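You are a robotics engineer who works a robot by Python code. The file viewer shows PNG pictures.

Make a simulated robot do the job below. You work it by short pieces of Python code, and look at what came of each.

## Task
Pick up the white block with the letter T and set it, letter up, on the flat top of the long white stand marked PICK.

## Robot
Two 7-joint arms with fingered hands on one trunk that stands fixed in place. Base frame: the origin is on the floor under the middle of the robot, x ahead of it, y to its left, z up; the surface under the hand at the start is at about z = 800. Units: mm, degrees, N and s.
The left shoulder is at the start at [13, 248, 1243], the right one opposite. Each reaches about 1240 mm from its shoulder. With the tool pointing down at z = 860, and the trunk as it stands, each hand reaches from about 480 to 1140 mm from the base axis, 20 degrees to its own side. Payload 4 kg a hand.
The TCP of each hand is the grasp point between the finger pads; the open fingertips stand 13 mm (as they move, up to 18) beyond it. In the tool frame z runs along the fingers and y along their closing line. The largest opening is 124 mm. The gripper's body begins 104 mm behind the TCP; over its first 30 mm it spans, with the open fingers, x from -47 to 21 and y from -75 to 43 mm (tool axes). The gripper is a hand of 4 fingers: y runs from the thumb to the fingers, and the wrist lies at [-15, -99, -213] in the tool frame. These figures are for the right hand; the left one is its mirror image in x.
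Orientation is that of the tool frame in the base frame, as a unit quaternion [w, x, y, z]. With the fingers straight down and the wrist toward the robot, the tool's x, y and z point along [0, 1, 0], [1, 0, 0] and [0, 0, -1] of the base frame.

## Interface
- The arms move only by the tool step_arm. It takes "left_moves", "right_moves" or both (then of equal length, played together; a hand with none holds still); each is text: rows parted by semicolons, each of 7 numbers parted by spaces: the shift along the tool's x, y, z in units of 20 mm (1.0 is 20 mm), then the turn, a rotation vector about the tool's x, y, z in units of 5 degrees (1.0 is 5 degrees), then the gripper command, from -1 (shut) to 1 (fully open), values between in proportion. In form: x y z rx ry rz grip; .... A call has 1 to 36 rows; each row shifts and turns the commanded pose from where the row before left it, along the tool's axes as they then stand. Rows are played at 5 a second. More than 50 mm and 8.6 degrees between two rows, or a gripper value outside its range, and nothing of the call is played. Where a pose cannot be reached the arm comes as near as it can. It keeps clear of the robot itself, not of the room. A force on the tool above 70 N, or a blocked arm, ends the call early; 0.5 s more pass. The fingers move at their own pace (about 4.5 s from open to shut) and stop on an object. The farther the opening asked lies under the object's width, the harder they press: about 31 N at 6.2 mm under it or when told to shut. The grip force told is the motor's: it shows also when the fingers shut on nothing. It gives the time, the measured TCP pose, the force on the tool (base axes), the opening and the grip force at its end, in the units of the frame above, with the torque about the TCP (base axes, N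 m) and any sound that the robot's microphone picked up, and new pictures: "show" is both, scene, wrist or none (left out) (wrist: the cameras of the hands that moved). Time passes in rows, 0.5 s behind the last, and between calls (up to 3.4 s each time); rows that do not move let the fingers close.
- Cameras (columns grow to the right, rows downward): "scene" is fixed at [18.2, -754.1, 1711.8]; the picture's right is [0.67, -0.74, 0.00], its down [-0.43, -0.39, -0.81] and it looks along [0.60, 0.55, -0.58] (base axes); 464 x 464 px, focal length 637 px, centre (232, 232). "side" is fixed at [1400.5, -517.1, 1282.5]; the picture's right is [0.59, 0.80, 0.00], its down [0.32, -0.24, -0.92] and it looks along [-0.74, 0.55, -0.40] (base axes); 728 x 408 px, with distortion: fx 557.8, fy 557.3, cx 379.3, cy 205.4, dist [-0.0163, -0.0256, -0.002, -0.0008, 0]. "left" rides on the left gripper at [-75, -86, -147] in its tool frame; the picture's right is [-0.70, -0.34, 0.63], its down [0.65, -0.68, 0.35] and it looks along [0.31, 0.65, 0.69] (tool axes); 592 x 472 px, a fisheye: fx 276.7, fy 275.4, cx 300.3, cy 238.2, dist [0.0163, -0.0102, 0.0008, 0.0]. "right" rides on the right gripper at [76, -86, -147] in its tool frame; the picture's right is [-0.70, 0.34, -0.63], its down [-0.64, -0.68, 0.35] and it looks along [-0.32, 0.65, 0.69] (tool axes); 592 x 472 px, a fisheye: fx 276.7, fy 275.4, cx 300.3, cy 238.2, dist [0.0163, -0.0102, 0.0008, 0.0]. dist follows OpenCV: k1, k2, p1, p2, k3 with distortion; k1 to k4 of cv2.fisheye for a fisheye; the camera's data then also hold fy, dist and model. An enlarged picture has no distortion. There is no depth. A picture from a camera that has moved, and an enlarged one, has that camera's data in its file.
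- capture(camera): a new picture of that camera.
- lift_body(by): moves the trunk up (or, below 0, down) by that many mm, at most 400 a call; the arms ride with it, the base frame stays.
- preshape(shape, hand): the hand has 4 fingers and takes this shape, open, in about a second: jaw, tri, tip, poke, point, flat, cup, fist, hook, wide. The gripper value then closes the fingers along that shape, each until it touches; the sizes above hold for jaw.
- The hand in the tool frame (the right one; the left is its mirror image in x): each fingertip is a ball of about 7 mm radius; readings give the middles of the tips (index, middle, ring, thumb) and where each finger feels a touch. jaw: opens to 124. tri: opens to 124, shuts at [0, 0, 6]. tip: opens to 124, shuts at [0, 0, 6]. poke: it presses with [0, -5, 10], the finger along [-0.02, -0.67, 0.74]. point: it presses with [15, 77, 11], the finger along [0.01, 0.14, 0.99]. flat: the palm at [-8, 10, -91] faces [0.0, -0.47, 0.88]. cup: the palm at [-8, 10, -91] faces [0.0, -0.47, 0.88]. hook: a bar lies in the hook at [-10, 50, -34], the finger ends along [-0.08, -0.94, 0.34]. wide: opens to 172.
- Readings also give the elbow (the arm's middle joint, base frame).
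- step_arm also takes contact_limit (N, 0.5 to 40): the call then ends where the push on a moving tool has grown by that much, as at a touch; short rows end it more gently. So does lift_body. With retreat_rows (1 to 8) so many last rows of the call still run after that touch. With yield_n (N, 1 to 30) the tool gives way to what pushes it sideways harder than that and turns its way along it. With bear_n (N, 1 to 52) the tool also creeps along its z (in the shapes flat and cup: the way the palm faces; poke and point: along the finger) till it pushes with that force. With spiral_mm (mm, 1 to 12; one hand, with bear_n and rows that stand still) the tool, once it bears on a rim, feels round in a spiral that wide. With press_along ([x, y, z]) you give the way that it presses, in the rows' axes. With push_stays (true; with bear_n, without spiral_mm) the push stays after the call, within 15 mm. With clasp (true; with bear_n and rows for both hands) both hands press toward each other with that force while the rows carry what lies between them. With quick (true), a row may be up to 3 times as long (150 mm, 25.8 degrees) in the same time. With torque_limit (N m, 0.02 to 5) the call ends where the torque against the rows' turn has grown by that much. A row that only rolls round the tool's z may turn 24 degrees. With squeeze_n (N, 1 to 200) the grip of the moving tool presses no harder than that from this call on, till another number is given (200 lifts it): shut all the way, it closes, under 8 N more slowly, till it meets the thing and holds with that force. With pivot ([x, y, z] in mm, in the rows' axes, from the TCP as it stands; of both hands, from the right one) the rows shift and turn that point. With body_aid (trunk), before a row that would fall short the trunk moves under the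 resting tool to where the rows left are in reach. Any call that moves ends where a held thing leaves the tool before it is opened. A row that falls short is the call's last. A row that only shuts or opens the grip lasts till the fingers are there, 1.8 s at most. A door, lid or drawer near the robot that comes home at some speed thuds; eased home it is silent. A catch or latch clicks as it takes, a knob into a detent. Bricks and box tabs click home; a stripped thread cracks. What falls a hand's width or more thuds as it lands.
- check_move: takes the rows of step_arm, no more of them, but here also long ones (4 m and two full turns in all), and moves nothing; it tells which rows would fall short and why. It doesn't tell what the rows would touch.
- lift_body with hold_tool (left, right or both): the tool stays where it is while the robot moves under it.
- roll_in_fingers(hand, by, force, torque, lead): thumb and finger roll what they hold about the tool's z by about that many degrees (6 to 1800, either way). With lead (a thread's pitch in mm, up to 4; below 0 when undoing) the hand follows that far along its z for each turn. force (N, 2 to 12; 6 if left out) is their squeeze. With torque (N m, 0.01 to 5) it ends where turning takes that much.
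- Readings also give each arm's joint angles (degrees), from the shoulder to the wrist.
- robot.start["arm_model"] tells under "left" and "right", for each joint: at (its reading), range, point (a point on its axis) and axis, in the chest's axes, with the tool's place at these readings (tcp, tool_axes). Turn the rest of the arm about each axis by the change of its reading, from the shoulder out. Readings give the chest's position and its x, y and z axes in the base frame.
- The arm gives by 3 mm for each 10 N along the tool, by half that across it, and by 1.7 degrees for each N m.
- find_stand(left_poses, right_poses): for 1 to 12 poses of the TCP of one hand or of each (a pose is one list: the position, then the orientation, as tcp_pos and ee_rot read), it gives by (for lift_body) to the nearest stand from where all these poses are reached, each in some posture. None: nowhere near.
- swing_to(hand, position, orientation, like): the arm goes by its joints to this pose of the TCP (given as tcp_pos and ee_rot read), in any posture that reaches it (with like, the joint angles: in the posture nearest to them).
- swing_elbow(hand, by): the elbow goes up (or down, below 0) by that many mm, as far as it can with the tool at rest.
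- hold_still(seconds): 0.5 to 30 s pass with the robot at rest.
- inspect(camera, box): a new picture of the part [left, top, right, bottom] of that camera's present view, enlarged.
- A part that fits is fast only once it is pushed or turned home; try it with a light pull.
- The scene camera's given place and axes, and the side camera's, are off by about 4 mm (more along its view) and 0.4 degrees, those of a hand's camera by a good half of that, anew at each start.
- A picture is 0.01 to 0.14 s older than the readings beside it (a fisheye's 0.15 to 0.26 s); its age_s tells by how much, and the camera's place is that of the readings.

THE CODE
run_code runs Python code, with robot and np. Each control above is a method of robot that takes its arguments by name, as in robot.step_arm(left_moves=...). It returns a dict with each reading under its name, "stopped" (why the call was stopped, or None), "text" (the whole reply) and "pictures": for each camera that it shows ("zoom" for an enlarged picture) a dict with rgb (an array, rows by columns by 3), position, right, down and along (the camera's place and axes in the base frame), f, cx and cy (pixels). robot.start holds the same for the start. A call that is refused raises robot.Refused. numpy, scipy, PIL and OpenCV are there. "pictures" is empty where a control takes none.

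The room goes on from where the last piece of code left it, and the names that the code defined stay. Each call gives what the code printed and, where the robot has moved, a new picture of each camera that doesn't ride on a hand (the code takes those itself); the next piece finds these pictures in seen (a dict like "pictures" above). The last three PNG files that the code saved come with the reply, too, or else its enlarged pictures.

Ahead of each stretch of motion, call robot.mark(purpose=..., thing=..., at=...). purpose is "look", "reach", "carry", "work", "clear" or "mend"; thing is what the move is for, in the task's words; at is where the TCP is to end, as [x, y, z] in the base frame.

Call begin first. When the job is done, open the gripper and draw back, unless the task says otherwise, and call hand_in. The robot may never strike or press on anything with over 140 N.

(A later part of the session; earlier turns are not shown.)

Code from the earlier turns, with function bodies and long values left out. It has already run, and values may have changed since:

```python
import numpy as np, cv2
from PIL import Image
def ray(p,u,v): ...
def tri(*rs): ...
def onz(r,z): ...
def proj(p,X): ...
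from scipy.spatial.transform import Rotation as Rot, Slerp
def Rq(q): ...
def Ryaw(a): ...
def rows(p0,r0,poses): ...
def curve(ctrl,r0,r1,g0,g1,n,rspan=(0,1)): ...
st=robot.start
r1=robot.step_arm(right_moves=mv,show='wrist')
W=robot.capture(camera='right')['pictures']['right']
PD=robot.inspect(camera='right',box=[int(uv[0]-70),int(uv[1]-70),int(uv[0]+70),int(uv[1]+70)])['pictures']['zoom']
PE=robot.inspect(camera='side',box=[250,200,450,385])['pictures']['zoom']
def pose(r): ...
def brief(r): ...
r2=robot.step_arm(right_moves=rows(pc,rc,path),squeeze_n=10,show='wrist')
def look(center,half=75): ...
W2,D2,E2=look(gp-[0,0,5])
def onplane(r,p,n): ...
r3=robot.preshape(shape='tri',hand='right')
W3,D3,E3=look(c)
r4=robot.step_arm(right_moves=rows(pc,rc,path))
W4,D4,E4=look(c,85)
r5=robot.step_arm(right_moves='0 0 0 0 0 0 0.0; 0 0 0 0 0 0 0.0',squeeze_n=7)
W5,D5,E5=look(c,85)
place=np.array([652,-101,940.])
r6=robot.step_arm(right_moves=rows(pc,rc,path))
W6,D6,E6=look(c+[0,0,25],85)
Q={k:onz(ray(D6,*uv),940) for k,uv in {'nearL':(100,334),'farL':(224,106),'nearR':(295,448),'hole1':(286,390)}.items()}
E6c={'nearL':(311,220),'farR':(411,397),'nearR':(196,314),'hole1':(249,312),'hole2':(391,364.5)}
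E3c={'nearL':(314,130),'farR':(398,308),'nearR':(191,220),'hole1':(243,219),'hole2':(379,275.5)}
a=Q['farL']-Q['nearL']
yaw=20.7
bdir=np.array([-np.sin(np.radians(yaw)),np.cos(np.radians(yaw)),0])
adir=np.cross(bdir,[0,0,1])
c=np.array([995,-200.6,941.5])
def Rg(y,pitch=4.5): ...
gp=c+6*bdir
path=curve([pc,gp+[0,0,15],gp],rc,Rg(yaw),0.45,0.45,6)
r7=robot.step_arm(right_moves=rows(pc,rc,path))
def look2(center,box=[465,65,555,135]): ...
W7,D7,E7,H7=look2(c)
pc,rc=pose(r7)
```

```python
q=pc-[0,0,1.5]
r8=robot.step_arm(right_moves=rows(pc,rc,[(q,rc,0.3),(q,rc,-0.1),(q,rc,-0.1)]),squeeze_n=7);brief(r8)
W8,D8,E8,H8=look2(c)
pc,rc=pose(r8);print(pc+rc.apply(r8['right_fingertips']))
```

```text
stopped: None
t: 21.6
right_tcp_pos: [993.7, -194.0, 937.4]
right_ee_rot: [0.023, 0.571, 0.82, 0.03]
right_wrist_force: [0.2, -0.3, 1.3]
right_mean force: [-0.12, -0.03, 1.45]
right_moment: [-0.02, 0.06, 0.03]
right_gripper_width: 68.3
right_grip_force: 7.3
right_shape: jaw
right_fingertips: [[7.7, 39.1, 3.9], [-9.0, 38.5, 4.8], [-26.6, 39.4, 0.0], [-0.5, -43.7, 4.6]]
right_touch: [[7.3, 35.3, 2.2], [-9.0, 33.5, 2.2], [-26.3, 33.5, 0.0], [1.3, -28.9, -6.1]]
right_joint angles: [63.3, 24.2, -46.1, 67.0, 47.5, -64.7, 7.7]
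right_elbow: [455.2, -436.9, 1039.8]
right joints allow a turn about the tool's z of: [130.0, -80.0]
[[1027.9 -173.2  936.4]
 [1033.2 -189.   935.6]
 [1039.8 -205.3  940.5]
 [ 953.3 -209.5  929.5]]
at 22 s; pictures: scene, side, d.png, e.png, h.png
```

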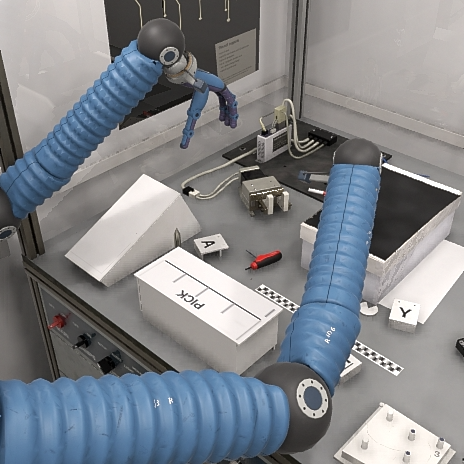

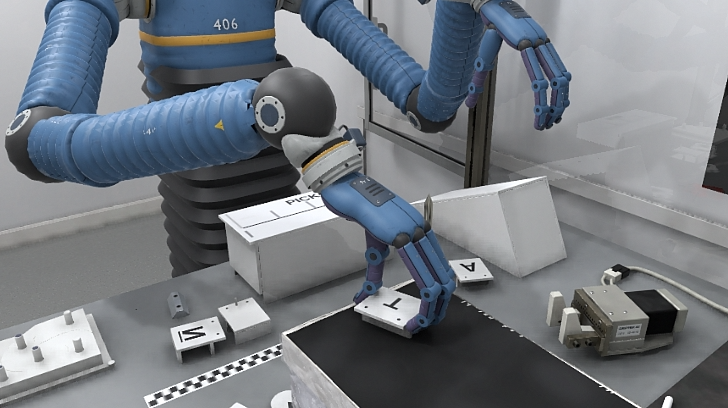

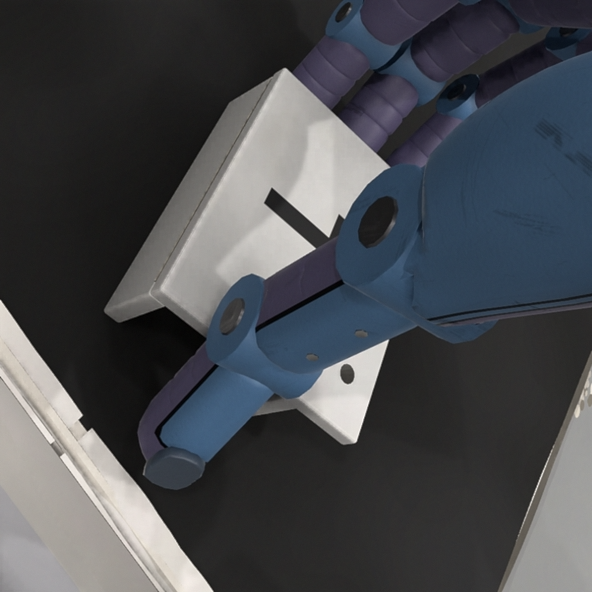

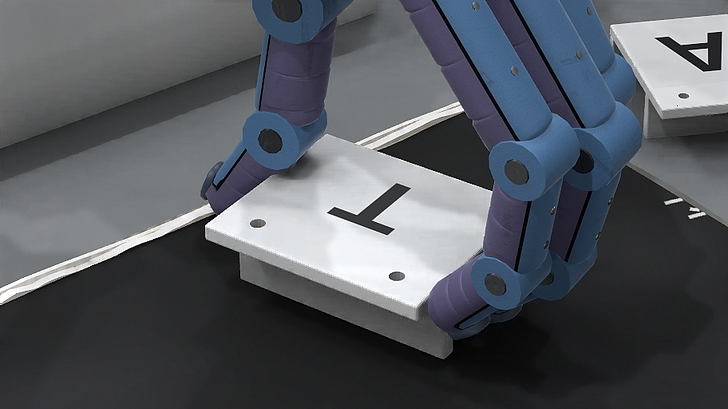

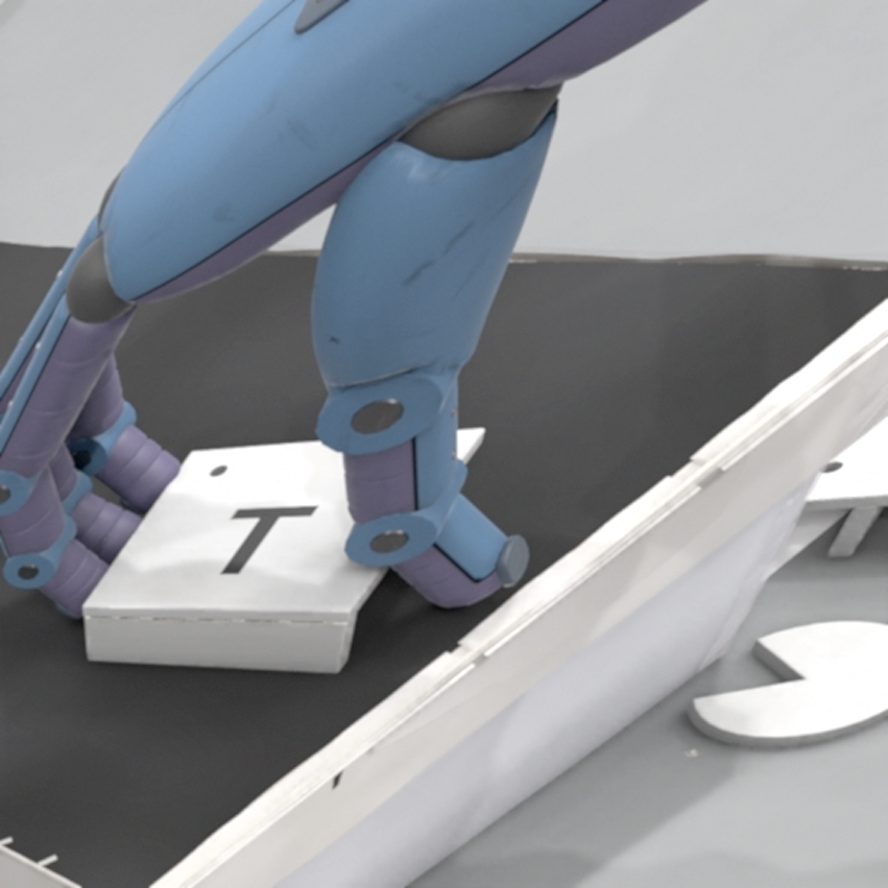

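```python
robot.mark(purpose='carry',thing='white block with the letter T',at=[float(v) for v in place])
r9=robot.step_arm(right_moves=rows(pc,rc,[(pc+[0,0,z],rc,-0.1) for z in (2,5,5,5)]));brief(r9)
W9,D9,E9,H9=look2(c)
```

```text
stopped: None
t: 22.8
right_tcp_pos: [991.6, -194.5, 942.4]
right_ee_rot: [0.023, 0.571, 0.82, 0.03]
right_wrist_force: [-1.1, 0.7, 0.5]
right_mean force: [0.2, -0.06, 0.29]
right_moment: [-0.07, -0.01, 0.0]
right_gripper_width: 64.4
right_grip_force: 7.5
right_shape: jaw
right_fingertips: [[7.5, 36.8, 4.5], [-8.7, 37.3, 4.4], [-25.6, 37.9, -0.2], [0.4, -41.8, 4.8]]
right_touch: [[7.3, 34.0, 0.8], [-9.4, 32.3, 0.9], [-25.8, 31.9, -0.1], [1.3, -30.6, -1.0]]
right_joint angles: [63.5, 24.2, -46.0, 67.3, 47.5, -65.1, 7.8]
right_elbow: [455.0, -436.1, 1042.8]
right joints allow a turn about the tool's z of: [130.0, -80.0]
at 23 s; pictures: scene, side, d.png, e.png, h.png
```

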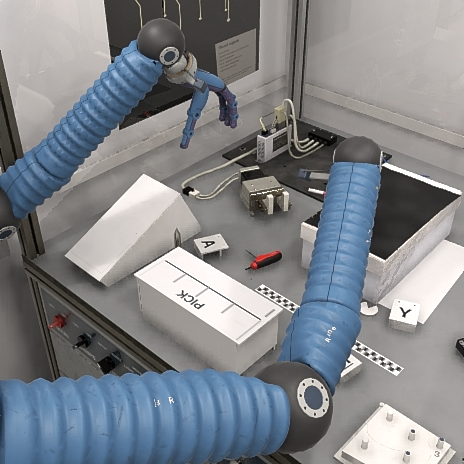

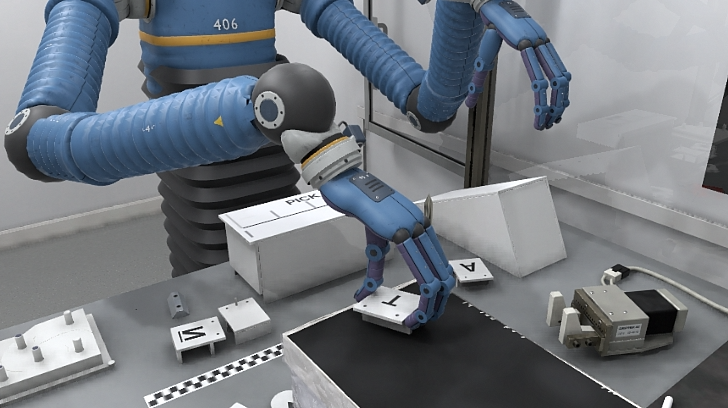

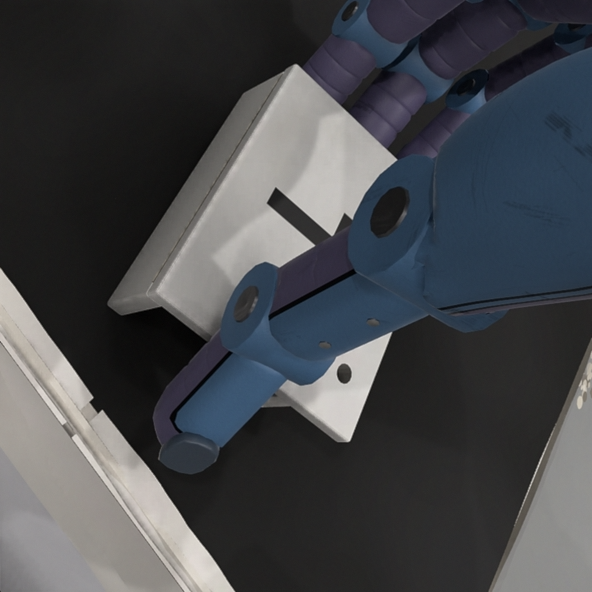

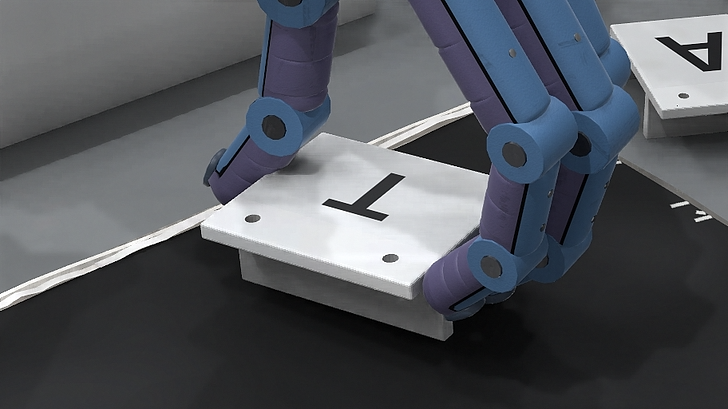

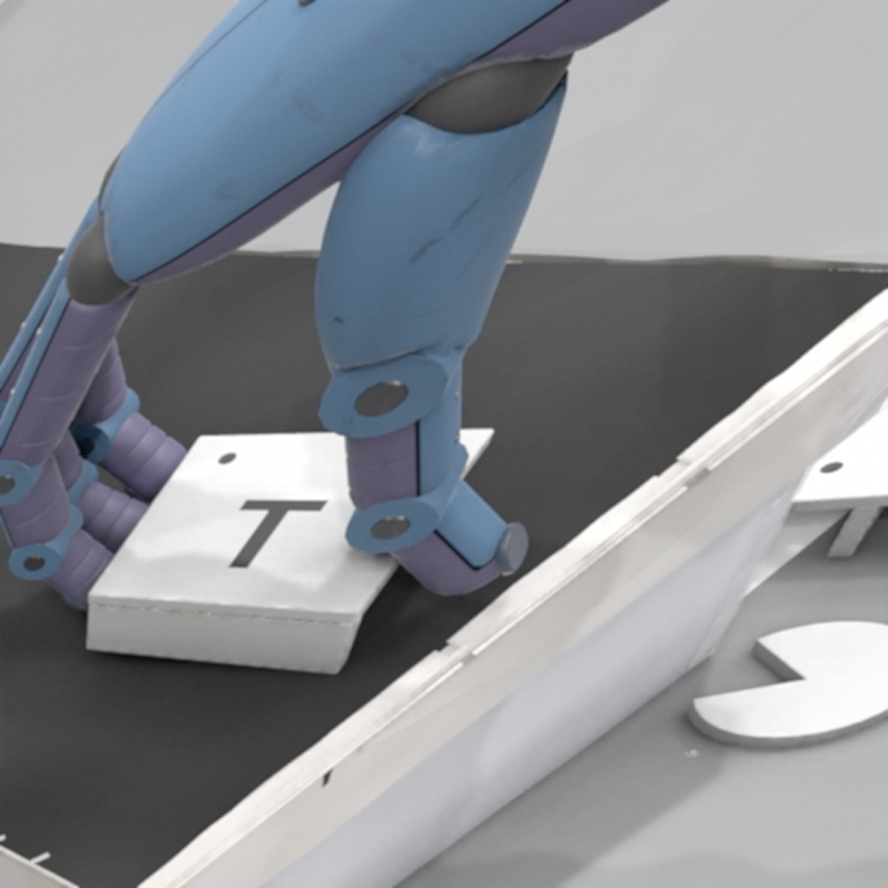

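```python
def intool(p,r,uv,x):
    p_,r_=pose(r);return r_.inv().apply(onplane(ray(p,*uv),p_+r_.apply([x,0,0]),r_.apply([1,0,0]))-p_)
data=[('jaw93',r1,PD,(368,482),PE,(249,108)),('jaw90',r7,D7,(188,427),E7,(214,117)),('jaw68',r8,D8,(231,315),E8,(269,141)),('jaw64',r9,D9,(246,302),E9,(273,127)),('jaw0',r2,D2,(347,187),E2,(356,139)),('tri72',r4,D4,(253,332),E4,(269,125)),('tri64',r5,D5,(264,302),E5,(279,126)),('tri60',r6,D6,(277,281),E6,(287,135))]
for n,r,d,ud,e,ue in data:
    t=np.array(r['right_fingertips'][3])
    A=intool(d,r,(ud[0]+3,ud[1]+8),8);B=intool(e,r,(ue[0]+8,ue[1]+3),-8)
    print(n,A,B,t,[ (round(np.degrees(np.arctan2((t-o)[1],(t-o)[2]))),round(np.hypot(*(t-o)[1:]),1)) for o in (A,B)])
for n,r,e,u,i in [('jaw90',r7,E7,(535,281),2),('jaw68',r8,E8,(495,284),2),('tri60',r6,E6,(531,281),1),('jaw0',r2,E2,(355,272),2)]:
    t=np.array(r['right_fingertips'][i]);o=intool(e,r,(u[0]+8,u[1]+3),t[0]-7);print(n,'DIP',o,t,round(np.degrees(np.arctan2((o-t)[1],(t-o)[2]))))
pc,rc=pose(r9)
for y in [-69,111]:
    print(y,robot.check_move(right_moves=rows(pc,rc,[(pc+[0,0,20],rc,0),(c+[0,0,20],Ryaw(y),0),(c+[0,0,-10],Ryaw(y),0),(c+[0,0,30],Ryaw(y),0),(place+[0,0,40],Ryaw(0),0),(place+[0,0,-15],Ryaw(0),0)]))['text'])
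```

```text
jaw93 [  8.  -55.8 -24.4] [ -8.  -53.9 -24.6] [ -0.1 -54.3   4.1] [(3, np.float64(28.6)), (-1, np.float64(28.7))]
jaw90 [  8.  -45.5 -14.8] [ -8.  -43.  -19.5] [  0.  -52.8   5.5] [(-20, np.float64(21.6)), (-21, np.float64(26.8))]
jaw68 [  8.  -25.6 -14.3] [ -8.  -26.4 -19.4] [ -0.5 -43.7   4.6] [(-44, np.float64(26.2)), (-36, np.float64(29.6))]
jaw64 [  8.  -22.  -12.9] [ -8.  -23.3 -18.6] [  0.4 -41.8   4.8] [(-48, np.float64(26.5)), (-38, np.float64(29.9))]
jaw0 [  8.    5.5 -12.3] [ -8.    3.9 -22.7] [ 0.  -7.6  6.1] [(-35, np.float64(22.5)), (-22, np.float64(31.1))]
tri72 [  8.  -28.5 -14.1] [ -8.  -25.8 -18.1] [  0.1 -43.1   6.5] [(-35, np.float64(25.3)), (-35, np.float64(30.1))]
tri64 [  8.  -22.3 -13.2] [ -8.  -22.8 -18.3] [ -0.1 -40.6   5.7] [(-44, np.float64(26.3)), (-37, np.float64(29.8))]
tri60 [  8.  -15.7 -10.4] [ -8.  -18.7 -19.2] [  0.3 -38.    6. ] [(-54, np.float64(27.7)), (-37, np.float64(31.7))]
jaw90 DIP [-32.7  64.9 -16. ] [-25.7  52.9   0.4] 36
jaw68 DIP [-33.6  54.1 -15.3] [-26.6  39.4   0. ] 44
tri60 DIP [-15.7  56.7  -8.4] [-8.7 38.3  4.1] 56
jaw0 DIP [-33.1  21.2  -9.1] [-26.1   4.3  -0.2] 62
-69 every row is in reach
right fingertips at the last pose, as now bent (base frame): [[690.0, -94.0, 921.0], [690.0, -111.0, 922.0], [691.0, -128.0, 926.0], [611.0, -102.0, 921.0]]
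111 right hand would fall short: row 2, 3, 4 (row 2: the arm is stretched; short by 3.0 mm and 17.0 degrees; another posture of the arm reaches the last pose; with body_aid the robot looks for a place from which the rows are in reach)
right fingertips at the last pose, as now bent (base frame): [[690.0, -94.0, 921.0], [690.0, -111.0, 922.0], [691.0, -128.0, 926.0], [611.0, -102.0, 921.0]]
at 23 s; pictures: scene, side
```

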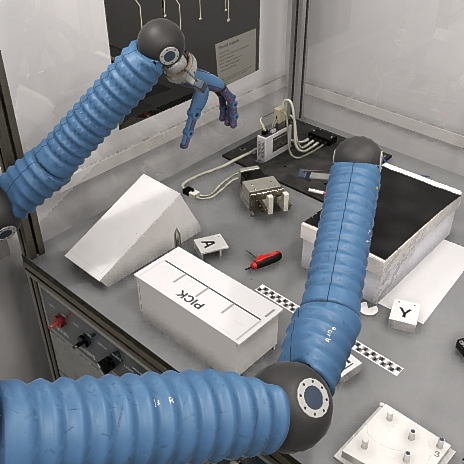

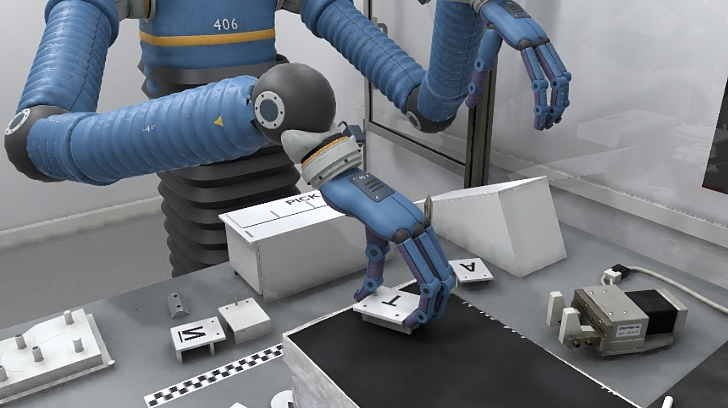

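```python
pc,rc=pose(r9)
c=np.array([995.5,-199.5,941.2])
pre=c+16*bdir;pre[2]=972
robot.mark(purpose='mend',thing='white block with the letter T',at=[float(pre[0]),float(pre[1]),931.])
path=[(pc,rc,0.6)]
sl=Slerp([0,1],Rot.concatenate([rc,Ryaw(yaw-90)]))
w=np.array([.3,.6,1,1,1,1,1,1,1,1,1,.7,.35]);w=np.cumsum(w)/w.sum()
pp=curve([pc,pc+[0,0,30],pre],rc,rc,1,1,9)
for i,s in enumerate(w): path.append((pp[min(i,8)][0],sl(float(min(s,1))),1.0))
mv=rows(pc,rc,path)
t=robot.check_move(right_moves=mv)['text'];print(t)
assert t.startswith('every')
r10=robot.step_arm(right_moves=mv);print(r10['stopped'])
assert r10['stopped'] is None
r10=robot.preshape(shape='tri',hand='right');brief(r10)
W10,D10,E10,H10=look2(c)
```

```text
every row is in reach
right fingertips at the last pose, as now bent (base frame): [[1012.0, -216.0, 967.0], [996.0, -222.0, 968.0], [980.0, -229.0, 972.0], [976.0, -145.0, 967.0]]
None
stopped: None
t: 29.2
right_tcp_pos: [992.4, -184.3, 972.3]
right_ee_rot: [-0.002, 0.983, 0.181, -0.002]
right_wrist_force: [0.2, 0.4, -0.1]
right_moment: [-0.01, 0.04, 0.0]
right_gripper_width: 123.8
right_grip_force: 0.0
right_shape: tri
right_fingertips: [[8.8, 68.2, 5.3], [-9.6, 68.6, 5.1], [-24.3, -9.9, -61.1], [0.5, -69.1, 1.0]]
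right_joint angles: [71.1, 8.3, -46.0, 50.7, 9.1, -106.6, 86.6]
right_elbow: [511.0, -298.0, 1090.6]
at 29 s; pictures: scene, side, d.png, e.png, h.png
```

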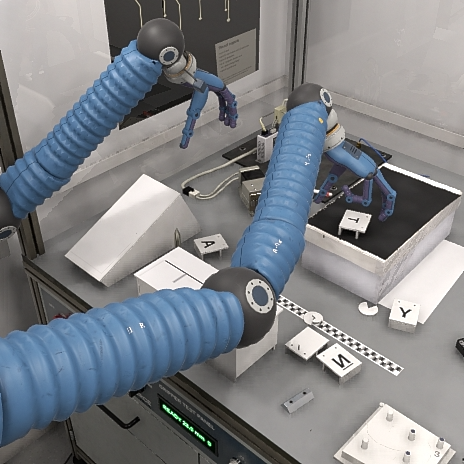

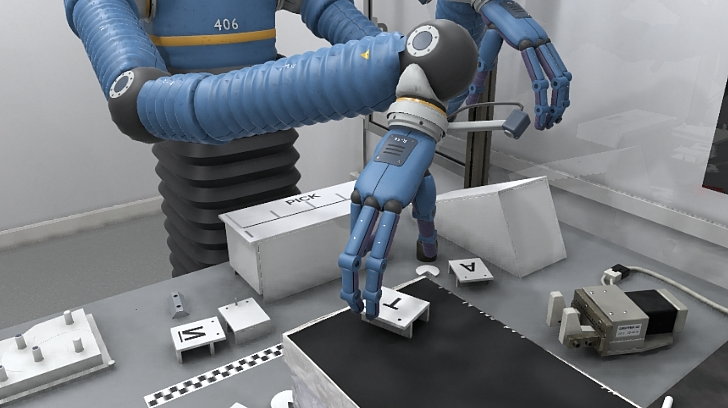

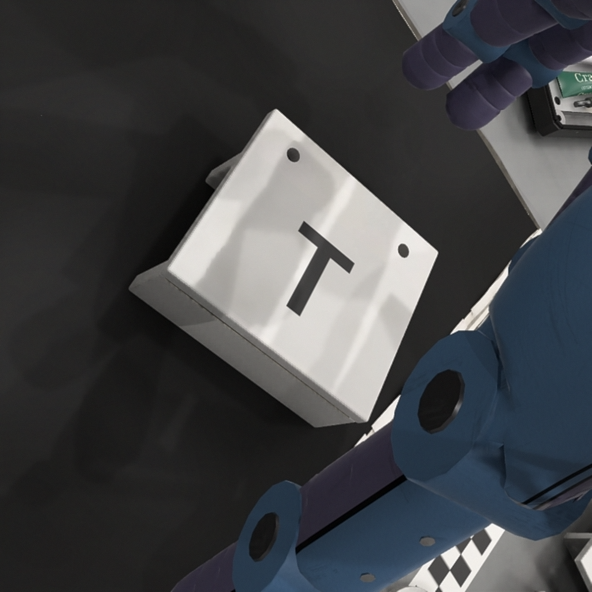

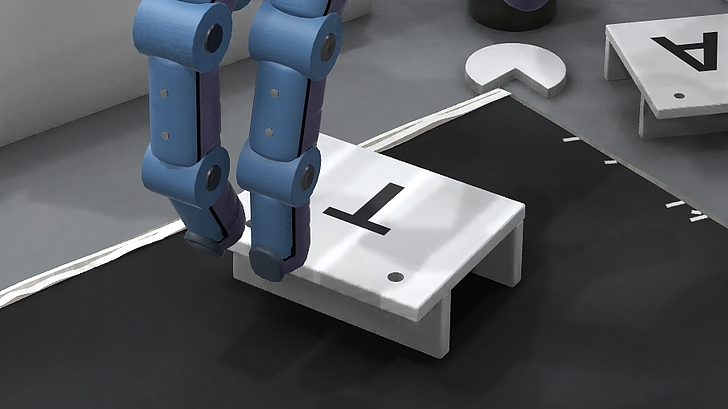

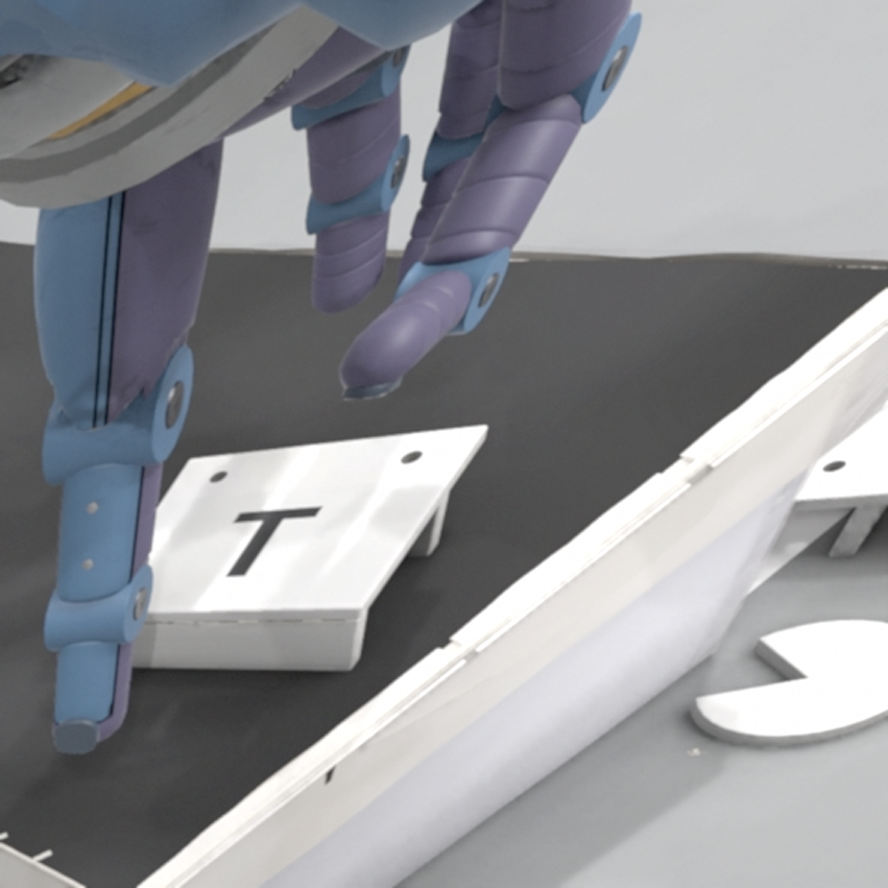

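```python
pc,rc=pose(r10)
Q={k:onz(ray(D10,uv[0]+2,uv[1]+6),941.2) for k,uv in {'farL':(167,269),'farR':(275,108),'nearR':(439,252),'nearL':(367,421)}.items()};print(Q)
cc=np.mean(list(Q.values()),0);a=(Q['farL']-Q['nearL']+Q['farR']-Q['nearR'])/2;b=(Q['nearL']-Q['nearR']+Q['farL']-Q['farR'])/2
print(cc,np.linalg.norm(a),np.degrees(np.arctan2(a[1],a[0])),np.linalg.norm(b),np.degrees(np.arctan2(b[1],b[0])),rc.inv().apply(cc-pc))
top=onz(ray(E10,524,205),943.3)
print('height',top,tri(ray(E10,521,281),(top-1*adir,np.array([0,0,-1.]))))
print('height hand',tri(ray(D10,129+2,288+6),(Q['farL']-1*adir,np.array([0,0,-1.]))),tri(ray(D10,315+2,427+6),(Q['nearL']+1*adir,np.array([0,0,-1.]))))
```

```text
{'farL': array([1016.2, -165.9,  941.2]), 'farR': array([1034.4, -215.9,  941.2]), 'nearR': array([ 974.3, -238. ,  941.2]), 'nearL': array([ 956.5, -187.7,  941.2])}
[ 995.4 -201.9  941.2] 63.79766131511892 20.166741981876406 53.28765582086814 109.8203173230013 [-3.4 17.6 31. ]
height [1017.2 -165.7  943.3] (array([1016.6, -165.7,  919.8]), [0.5, 0.5])
height hand (array([1015.5, -166.3,  918.5]), [0.3, 0.3]) (array([ 957.3, -187.3,  919.2]), [0.2, 0.2])
at 29 s; pictures: none, as the robot has not moved
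```

```python
yaw=20.0;bdir=np.array([-np.sin(np.radians(yaw)),np.cos(np.radians(yaw)),0]);adir=np.cross(bdir,[0,0,1])
c=np.array([996,-201,941.2])
gp=c+15.5*bdir;gp[2]=931.7
robot.mark(purpose='mend',thing='white block with the letter T',at=[float(v) for v in gp])
path=curve([pc,gp+[0,0,20],gp],rc,Ryaw(yaw-90),0.7,0.65,6)
r11=robot.step_arm(right_moves=rows(pc,rc,path));brief(r11)
assert r11['stopped'] is None and 'right_touch' not in r11
pc,rc=pose(r11)
q=np.array([pc[0],pc[1],931.7])
r12=robot.step_arm(right_moves=rows(pc,rc,[(q,rc,0.4),(q,rc,-0.3),(q,rc,-0.3),(q,rc,-0.3)]),squeeze_n=7);brief(r12)
W12,D12,E12,H12=look2(c)
S=robot.inspect(camera='scene',box=[320,180,395,250])['pictures']['zoom'];Image.fromarray(S['rgb']).resize((800,800)).save('s.png')
```

```text
stopped: None
t: 30.7
right_tcp_pos: [988.8, -186.6, 932.1]
right_ee_rot: [0.0, 0.985, 0.173, 0.002]
right_wrist_force: [-0.4, -0.8, -0.4]
right_moment: [0.03, 0.0, -0.01]
right_gripper_width: 101.8
right_grip_force: 0.0
right_shape: tri
right_fingertips: [[9.3, 58.1, 4.9], [-8.3, 56.5, 5.0], [-23.9, -10.3, -66.0], [0.5, -56.4, 5.3]]
right_joint angles: [68.6, 8.3, -45.9, 50.5, 7.9, -104.7, 88.7]
right_elbow: [503.7, -298.4, 1071.5]
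right joints allow a turn about the tool's z of: [30.0, -160.0]
stopped: stopped in row 2 (right hand): the held thing left the tool; the commanded pose is now the measured one
t: 32.0
right_tcp_pos: [991.1, -184.9, 932.2]
right_ee_rot: [-0.001, 0.985, 0.173, 0.002]
right_wrist_force: [-0.4, 0.0, 1.6]
right_moment: [0.04, 0.04, 0.0]
right_gripper_width: 80.8
right_grip_force: 7.1
right_shape: tri
right_fingertips: [[9.0, 43.7, 5.5], [-9.4, 42.2, 4.8], [-24.0, -9.3, -73.9], [0.7, -44.5, 7.2]]
right_touch: [-, -, -, [0.2, -43.8, 14.6]]
right_joint angles: [68.6, 8.2, -45.8, 50.4, 8.0, -104.6, 88.7]
right_elbow: [503.7, -298.4, 1071.5]
right joints allow a turn about the tool's z of: [30.0, -160.0]
stopped in row 2 (right hand): the held thing left the tool; the commanded pose is now the measured one
at 34 s; pictures: scene, side, e.png, h.png, s.png
```

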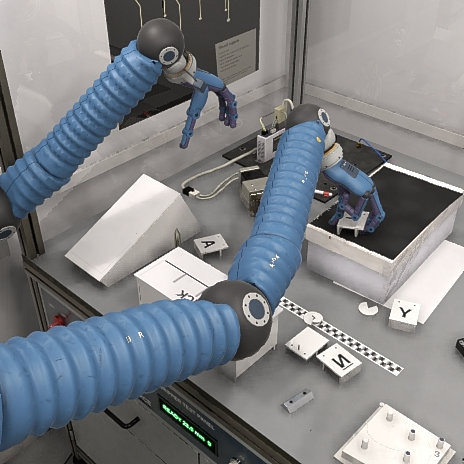

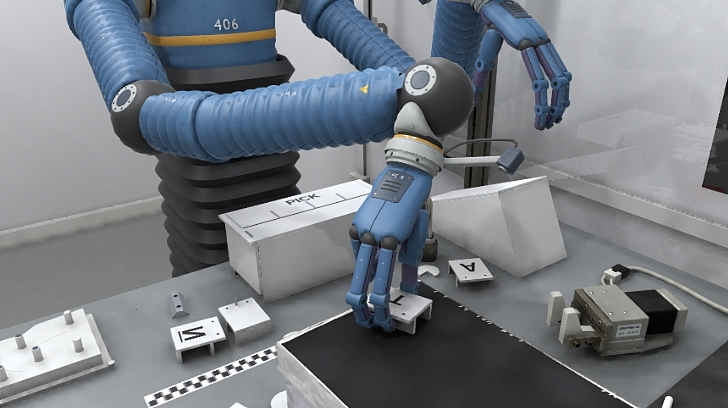

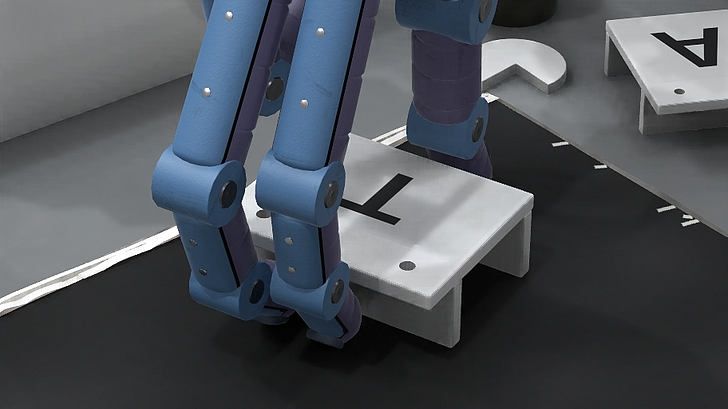

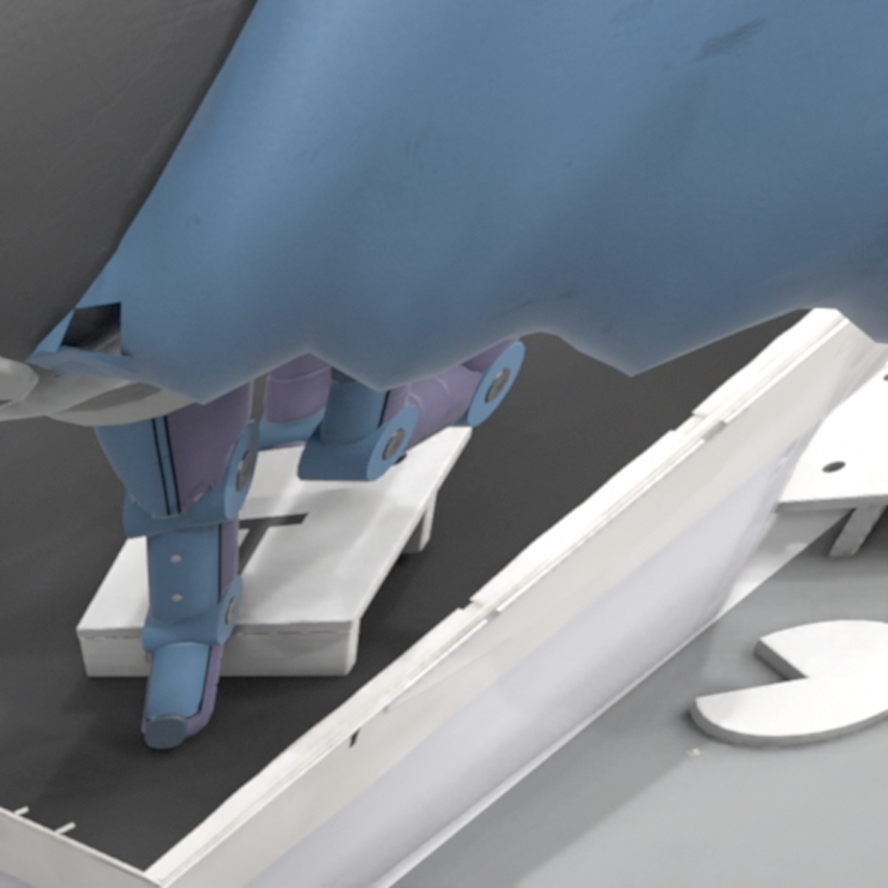

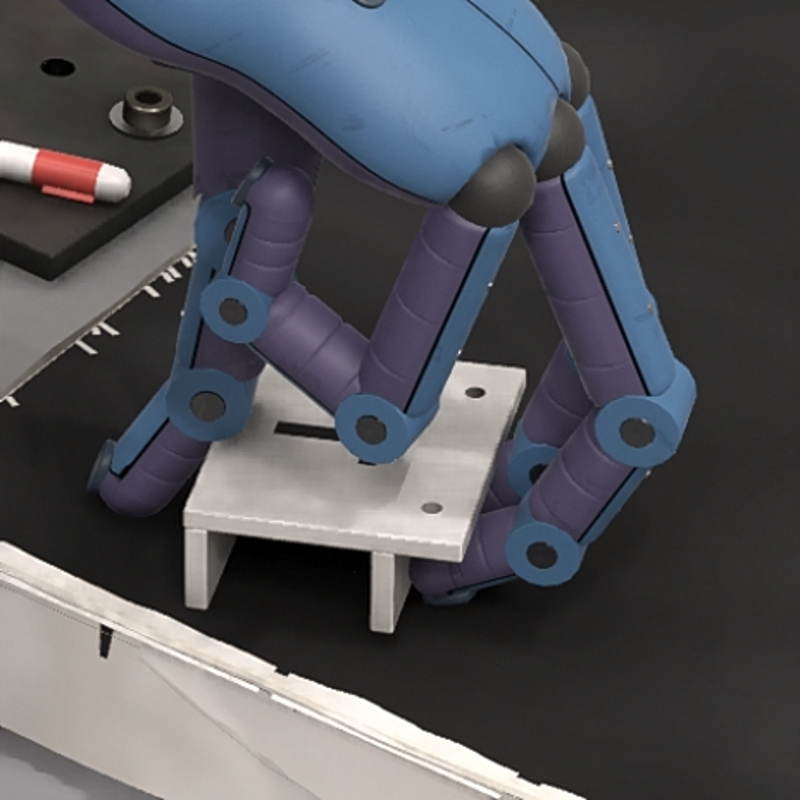

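```python
pc,rc=pose(r12)
q=pc+[0,0,1.5]
r13=robot.step_arm(right_moves=rows(pc,rc,[(q,rc,0.3),(q,rc,-0.3),(q,rc,-0.3),(q,rc,-0.3)]),squeeze_n=7);brief(r13)
W13,D13,E13=look(c,85)
S=robot.inspect(camera='scene',box=[320,180,395,250])['pictures']['zoom'];Image.fromarray(S['rgb']).resize((800,800)).save('s.png')
```

```text
stopped: None
t: 35.0
right_tcp_pos: [989.3, -186.4, 932.8]
right_ee_rot: [-0.001, 0.985, 0.174, 0.003]
right_wrist_force: [0.8, -0.2, 0.3]
right_mean force: [0.37, 0.0, 1.04]
right_moment: [0.04, 0.03, 0.02]
right_gripper_width: 50.0
right_grip_force: 7.2
right_shape: tri
right_fingertips: [[8.4, 31.5, 4.7], [-9.2, 30.8, 4.7], [-23.7, -7.1, -78.5], [-1.4, -32.4, 6.5]]
right_touch: [[8.8, 34.5, -6.0], [-8.5, 25.7, 5.1], -, [1.6, -18.3, -8.0]]
right_joint angles: [68.6, 8.3, -45.9, 50.6, 7.9, -104.8, 88.6]
right_elbow: [503.7, -298.4, 1071.5]
right joints allow a turn about the tool's z of: [30.0, -160.0]
at 35 s; pictures: scene, side, d.png, e.png, s.png
```

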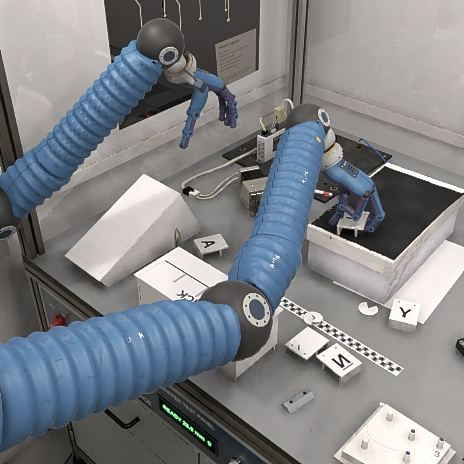

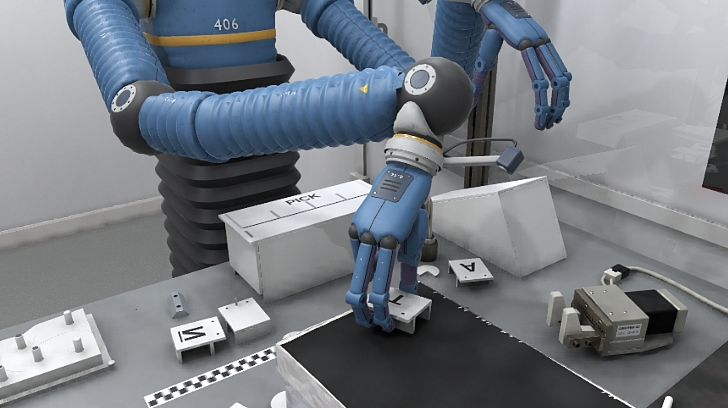

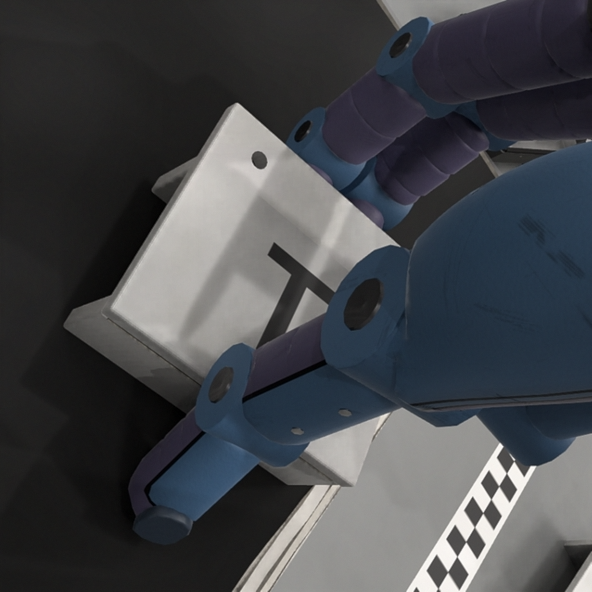

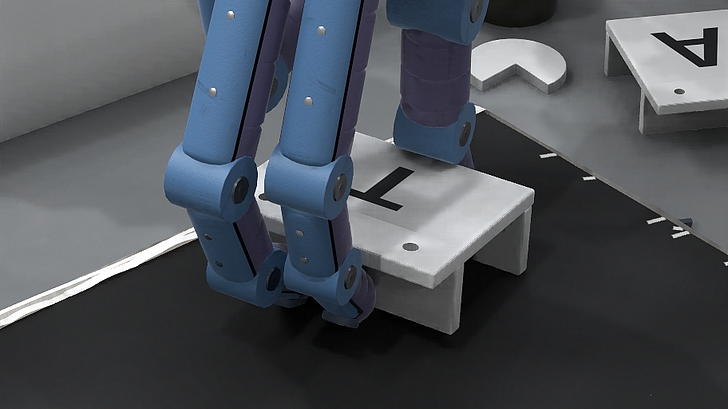

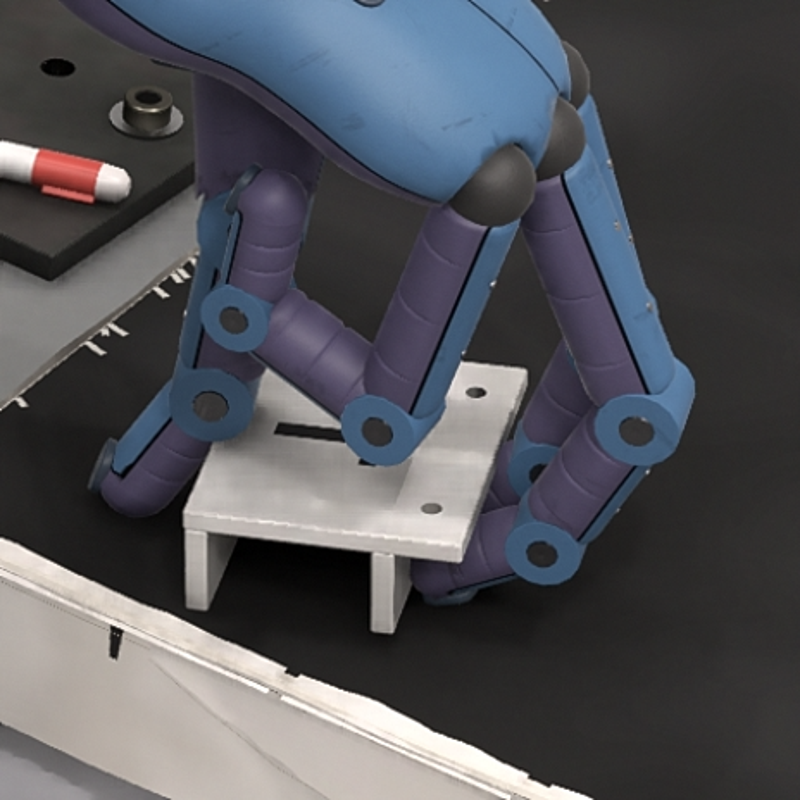

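```python
pc,rc=pose(r13)
place=np.array([652,-101,928.])
robot.mark(purpose='carry',thing='white block with the letter T',at=[float(v) for v in place])
r14=robot.step_arm(right_moves=rows(pc,rc,[(pc+[0,0,z],rc,-0.3) for z in (3,9,14)]));brief(r14)
W14,D14,E14=look(c+[0,0,14],85)
S=robot.inspect(camera='scene',box=[320,175,395,245])['pictures']['zoom'];Image.fromarray(S['rgb']).resize((800,800)).save('s.png')
x=robot.capture(camera='right');print({k:v for k,v in x.items() if k!='pictures'})
```

```text
stopped: None
t: 36.2
right_tcp_pos: [989.1, -186.3, 947.9]
right_ee_rot: [-0.001, 0.985, 0.174, 0.003]
right_wrist_force: [0.4, 0.0, 0.0]
right_moment: [0.03, 0.0, -0.01]
right_gripper_width: 49.8
right_grip_force: 6.9
right_shape: tri
right_fingertips: [[8.4, 31.5, 4.7], [-9.2, 30.8, 4.7], [-24.0, -6.5, -78.1], [-1.4, -32.4, 6.5]]
right_touch: [[8.1, 33.2, -4.9], [-9.2, 25.5, 4.6], -, [1.7, -17.0, -9.5]]
right_joint angles: [69.2, 8.4, -45.5, 51.1, 7.8, -105.8, 88.1]
right_elbow: [504.8, -299.3, 1075.6]
right joints allow a turn about the tool's z of: [30.0, -160.0]
{'stopped': None, 'text': 'taken', 'taken': ''}
at 36 s; pictures: scene, side, d.png, e.png, s.png
```

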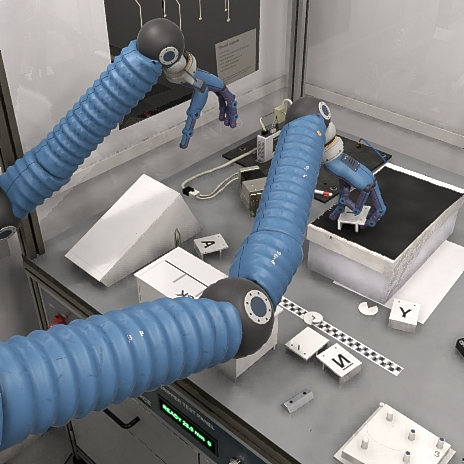

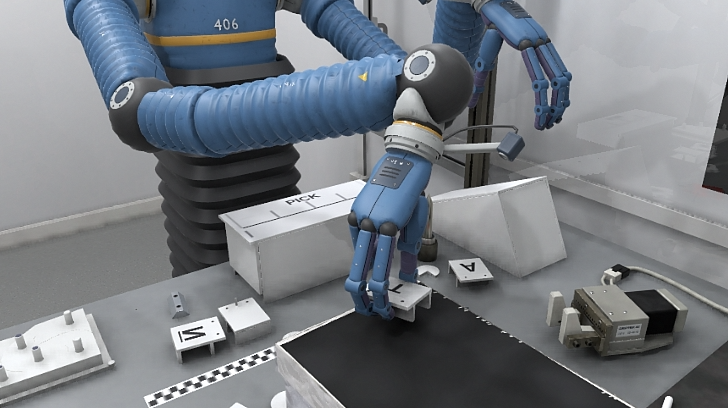

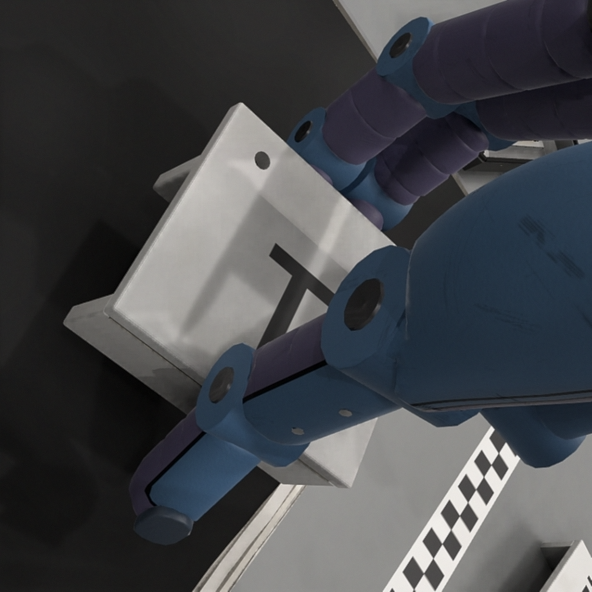

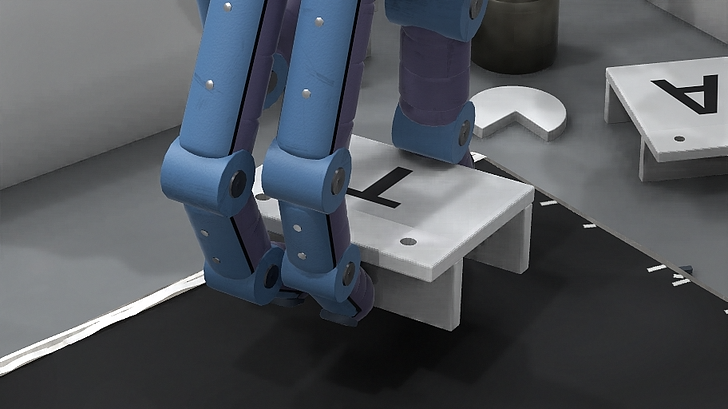

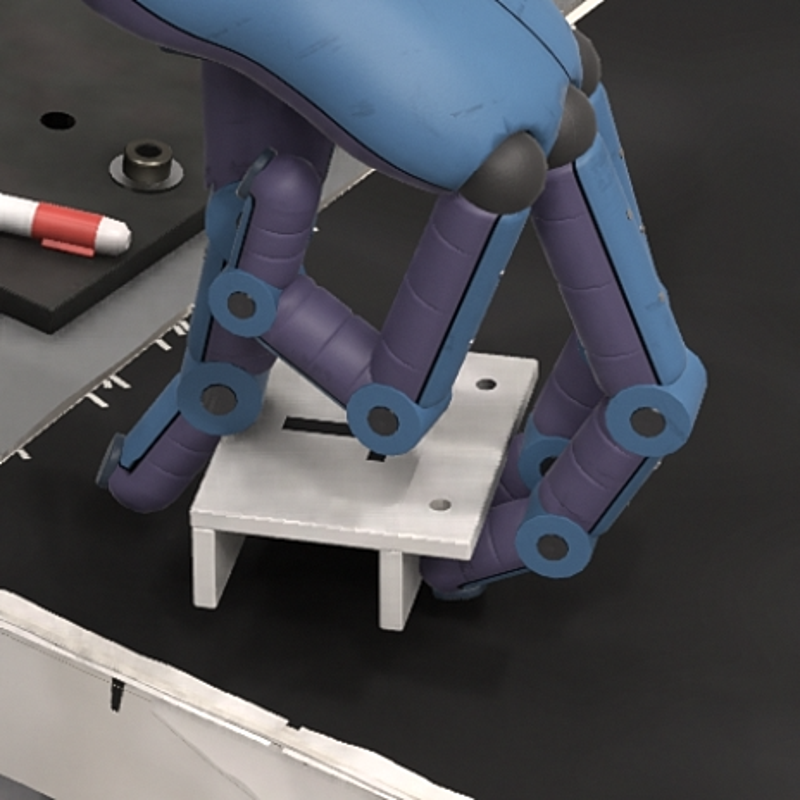

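```python
pc,rc=pose(r14)
place=np.array([643,-103,928.]);Rp=Rg(0,-1.5)
above=place+[0,0,18]
robot.mark(purpose='carry',thing='white block with the letter T',at=[float(v) for v in place])
path=curve([pc,pc+[-30,7,55],above+[20,-5,65],above],rc,Rp,-0.3,-0.3,20,rspan=(0.02,0.95))
mv=rows(pc,rc,path)
t=robot.check_move(right_moves=mv)['text'];print(t);assert t.startswith('every')
r15=robot.step_arm(right_moves=mv);brief(r15)
W15,D15,E15=look(above,85)
```

```text
every row is in reach
right fingertips at the last pose, as now bent (base frame): [[674.0, -94.0, 940.0], [674.0, -111.0, 940.0], [638.0, -126.0, 1025.0], [611.0, -102.0, 940.0]]
stopped: None
t: 41.1
right_tcp_pos: [643.1, -102.8, 945.5]
right_ee_rot: [-0.01, 0.707, 0.707, -0.009]
right_wrist_force: [0.1, -0.8, -1.6]
right_moment: [-0.01, 0.05, 0.0]
right_gripper_width: 50.3
right_grip_force: 7.4
right_shape: tri
right_fingertips: [[8.6, 30.6, 4.2], [-9.7, 31.0, 4.3], [-25.8, -6.5, -79.6], [-1.4, -32.4, 6.5]]
right_touch: [[8.4, 32.0, -4.8], [-8.9, 24.6, 4.9], -, [2.0, -18.3, -9.3]]
right_joint angles: [46.6, 32.0, -47.2, 121.8, 29.5, -102.4, 56.0]
right_elbow: [354.4, -500.2, 943.3]
right joints allow a turn about the tool's z of: [90.0, -240.0]
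at 41 s; pictures: scene, side, w.png, d.png, e.png
```

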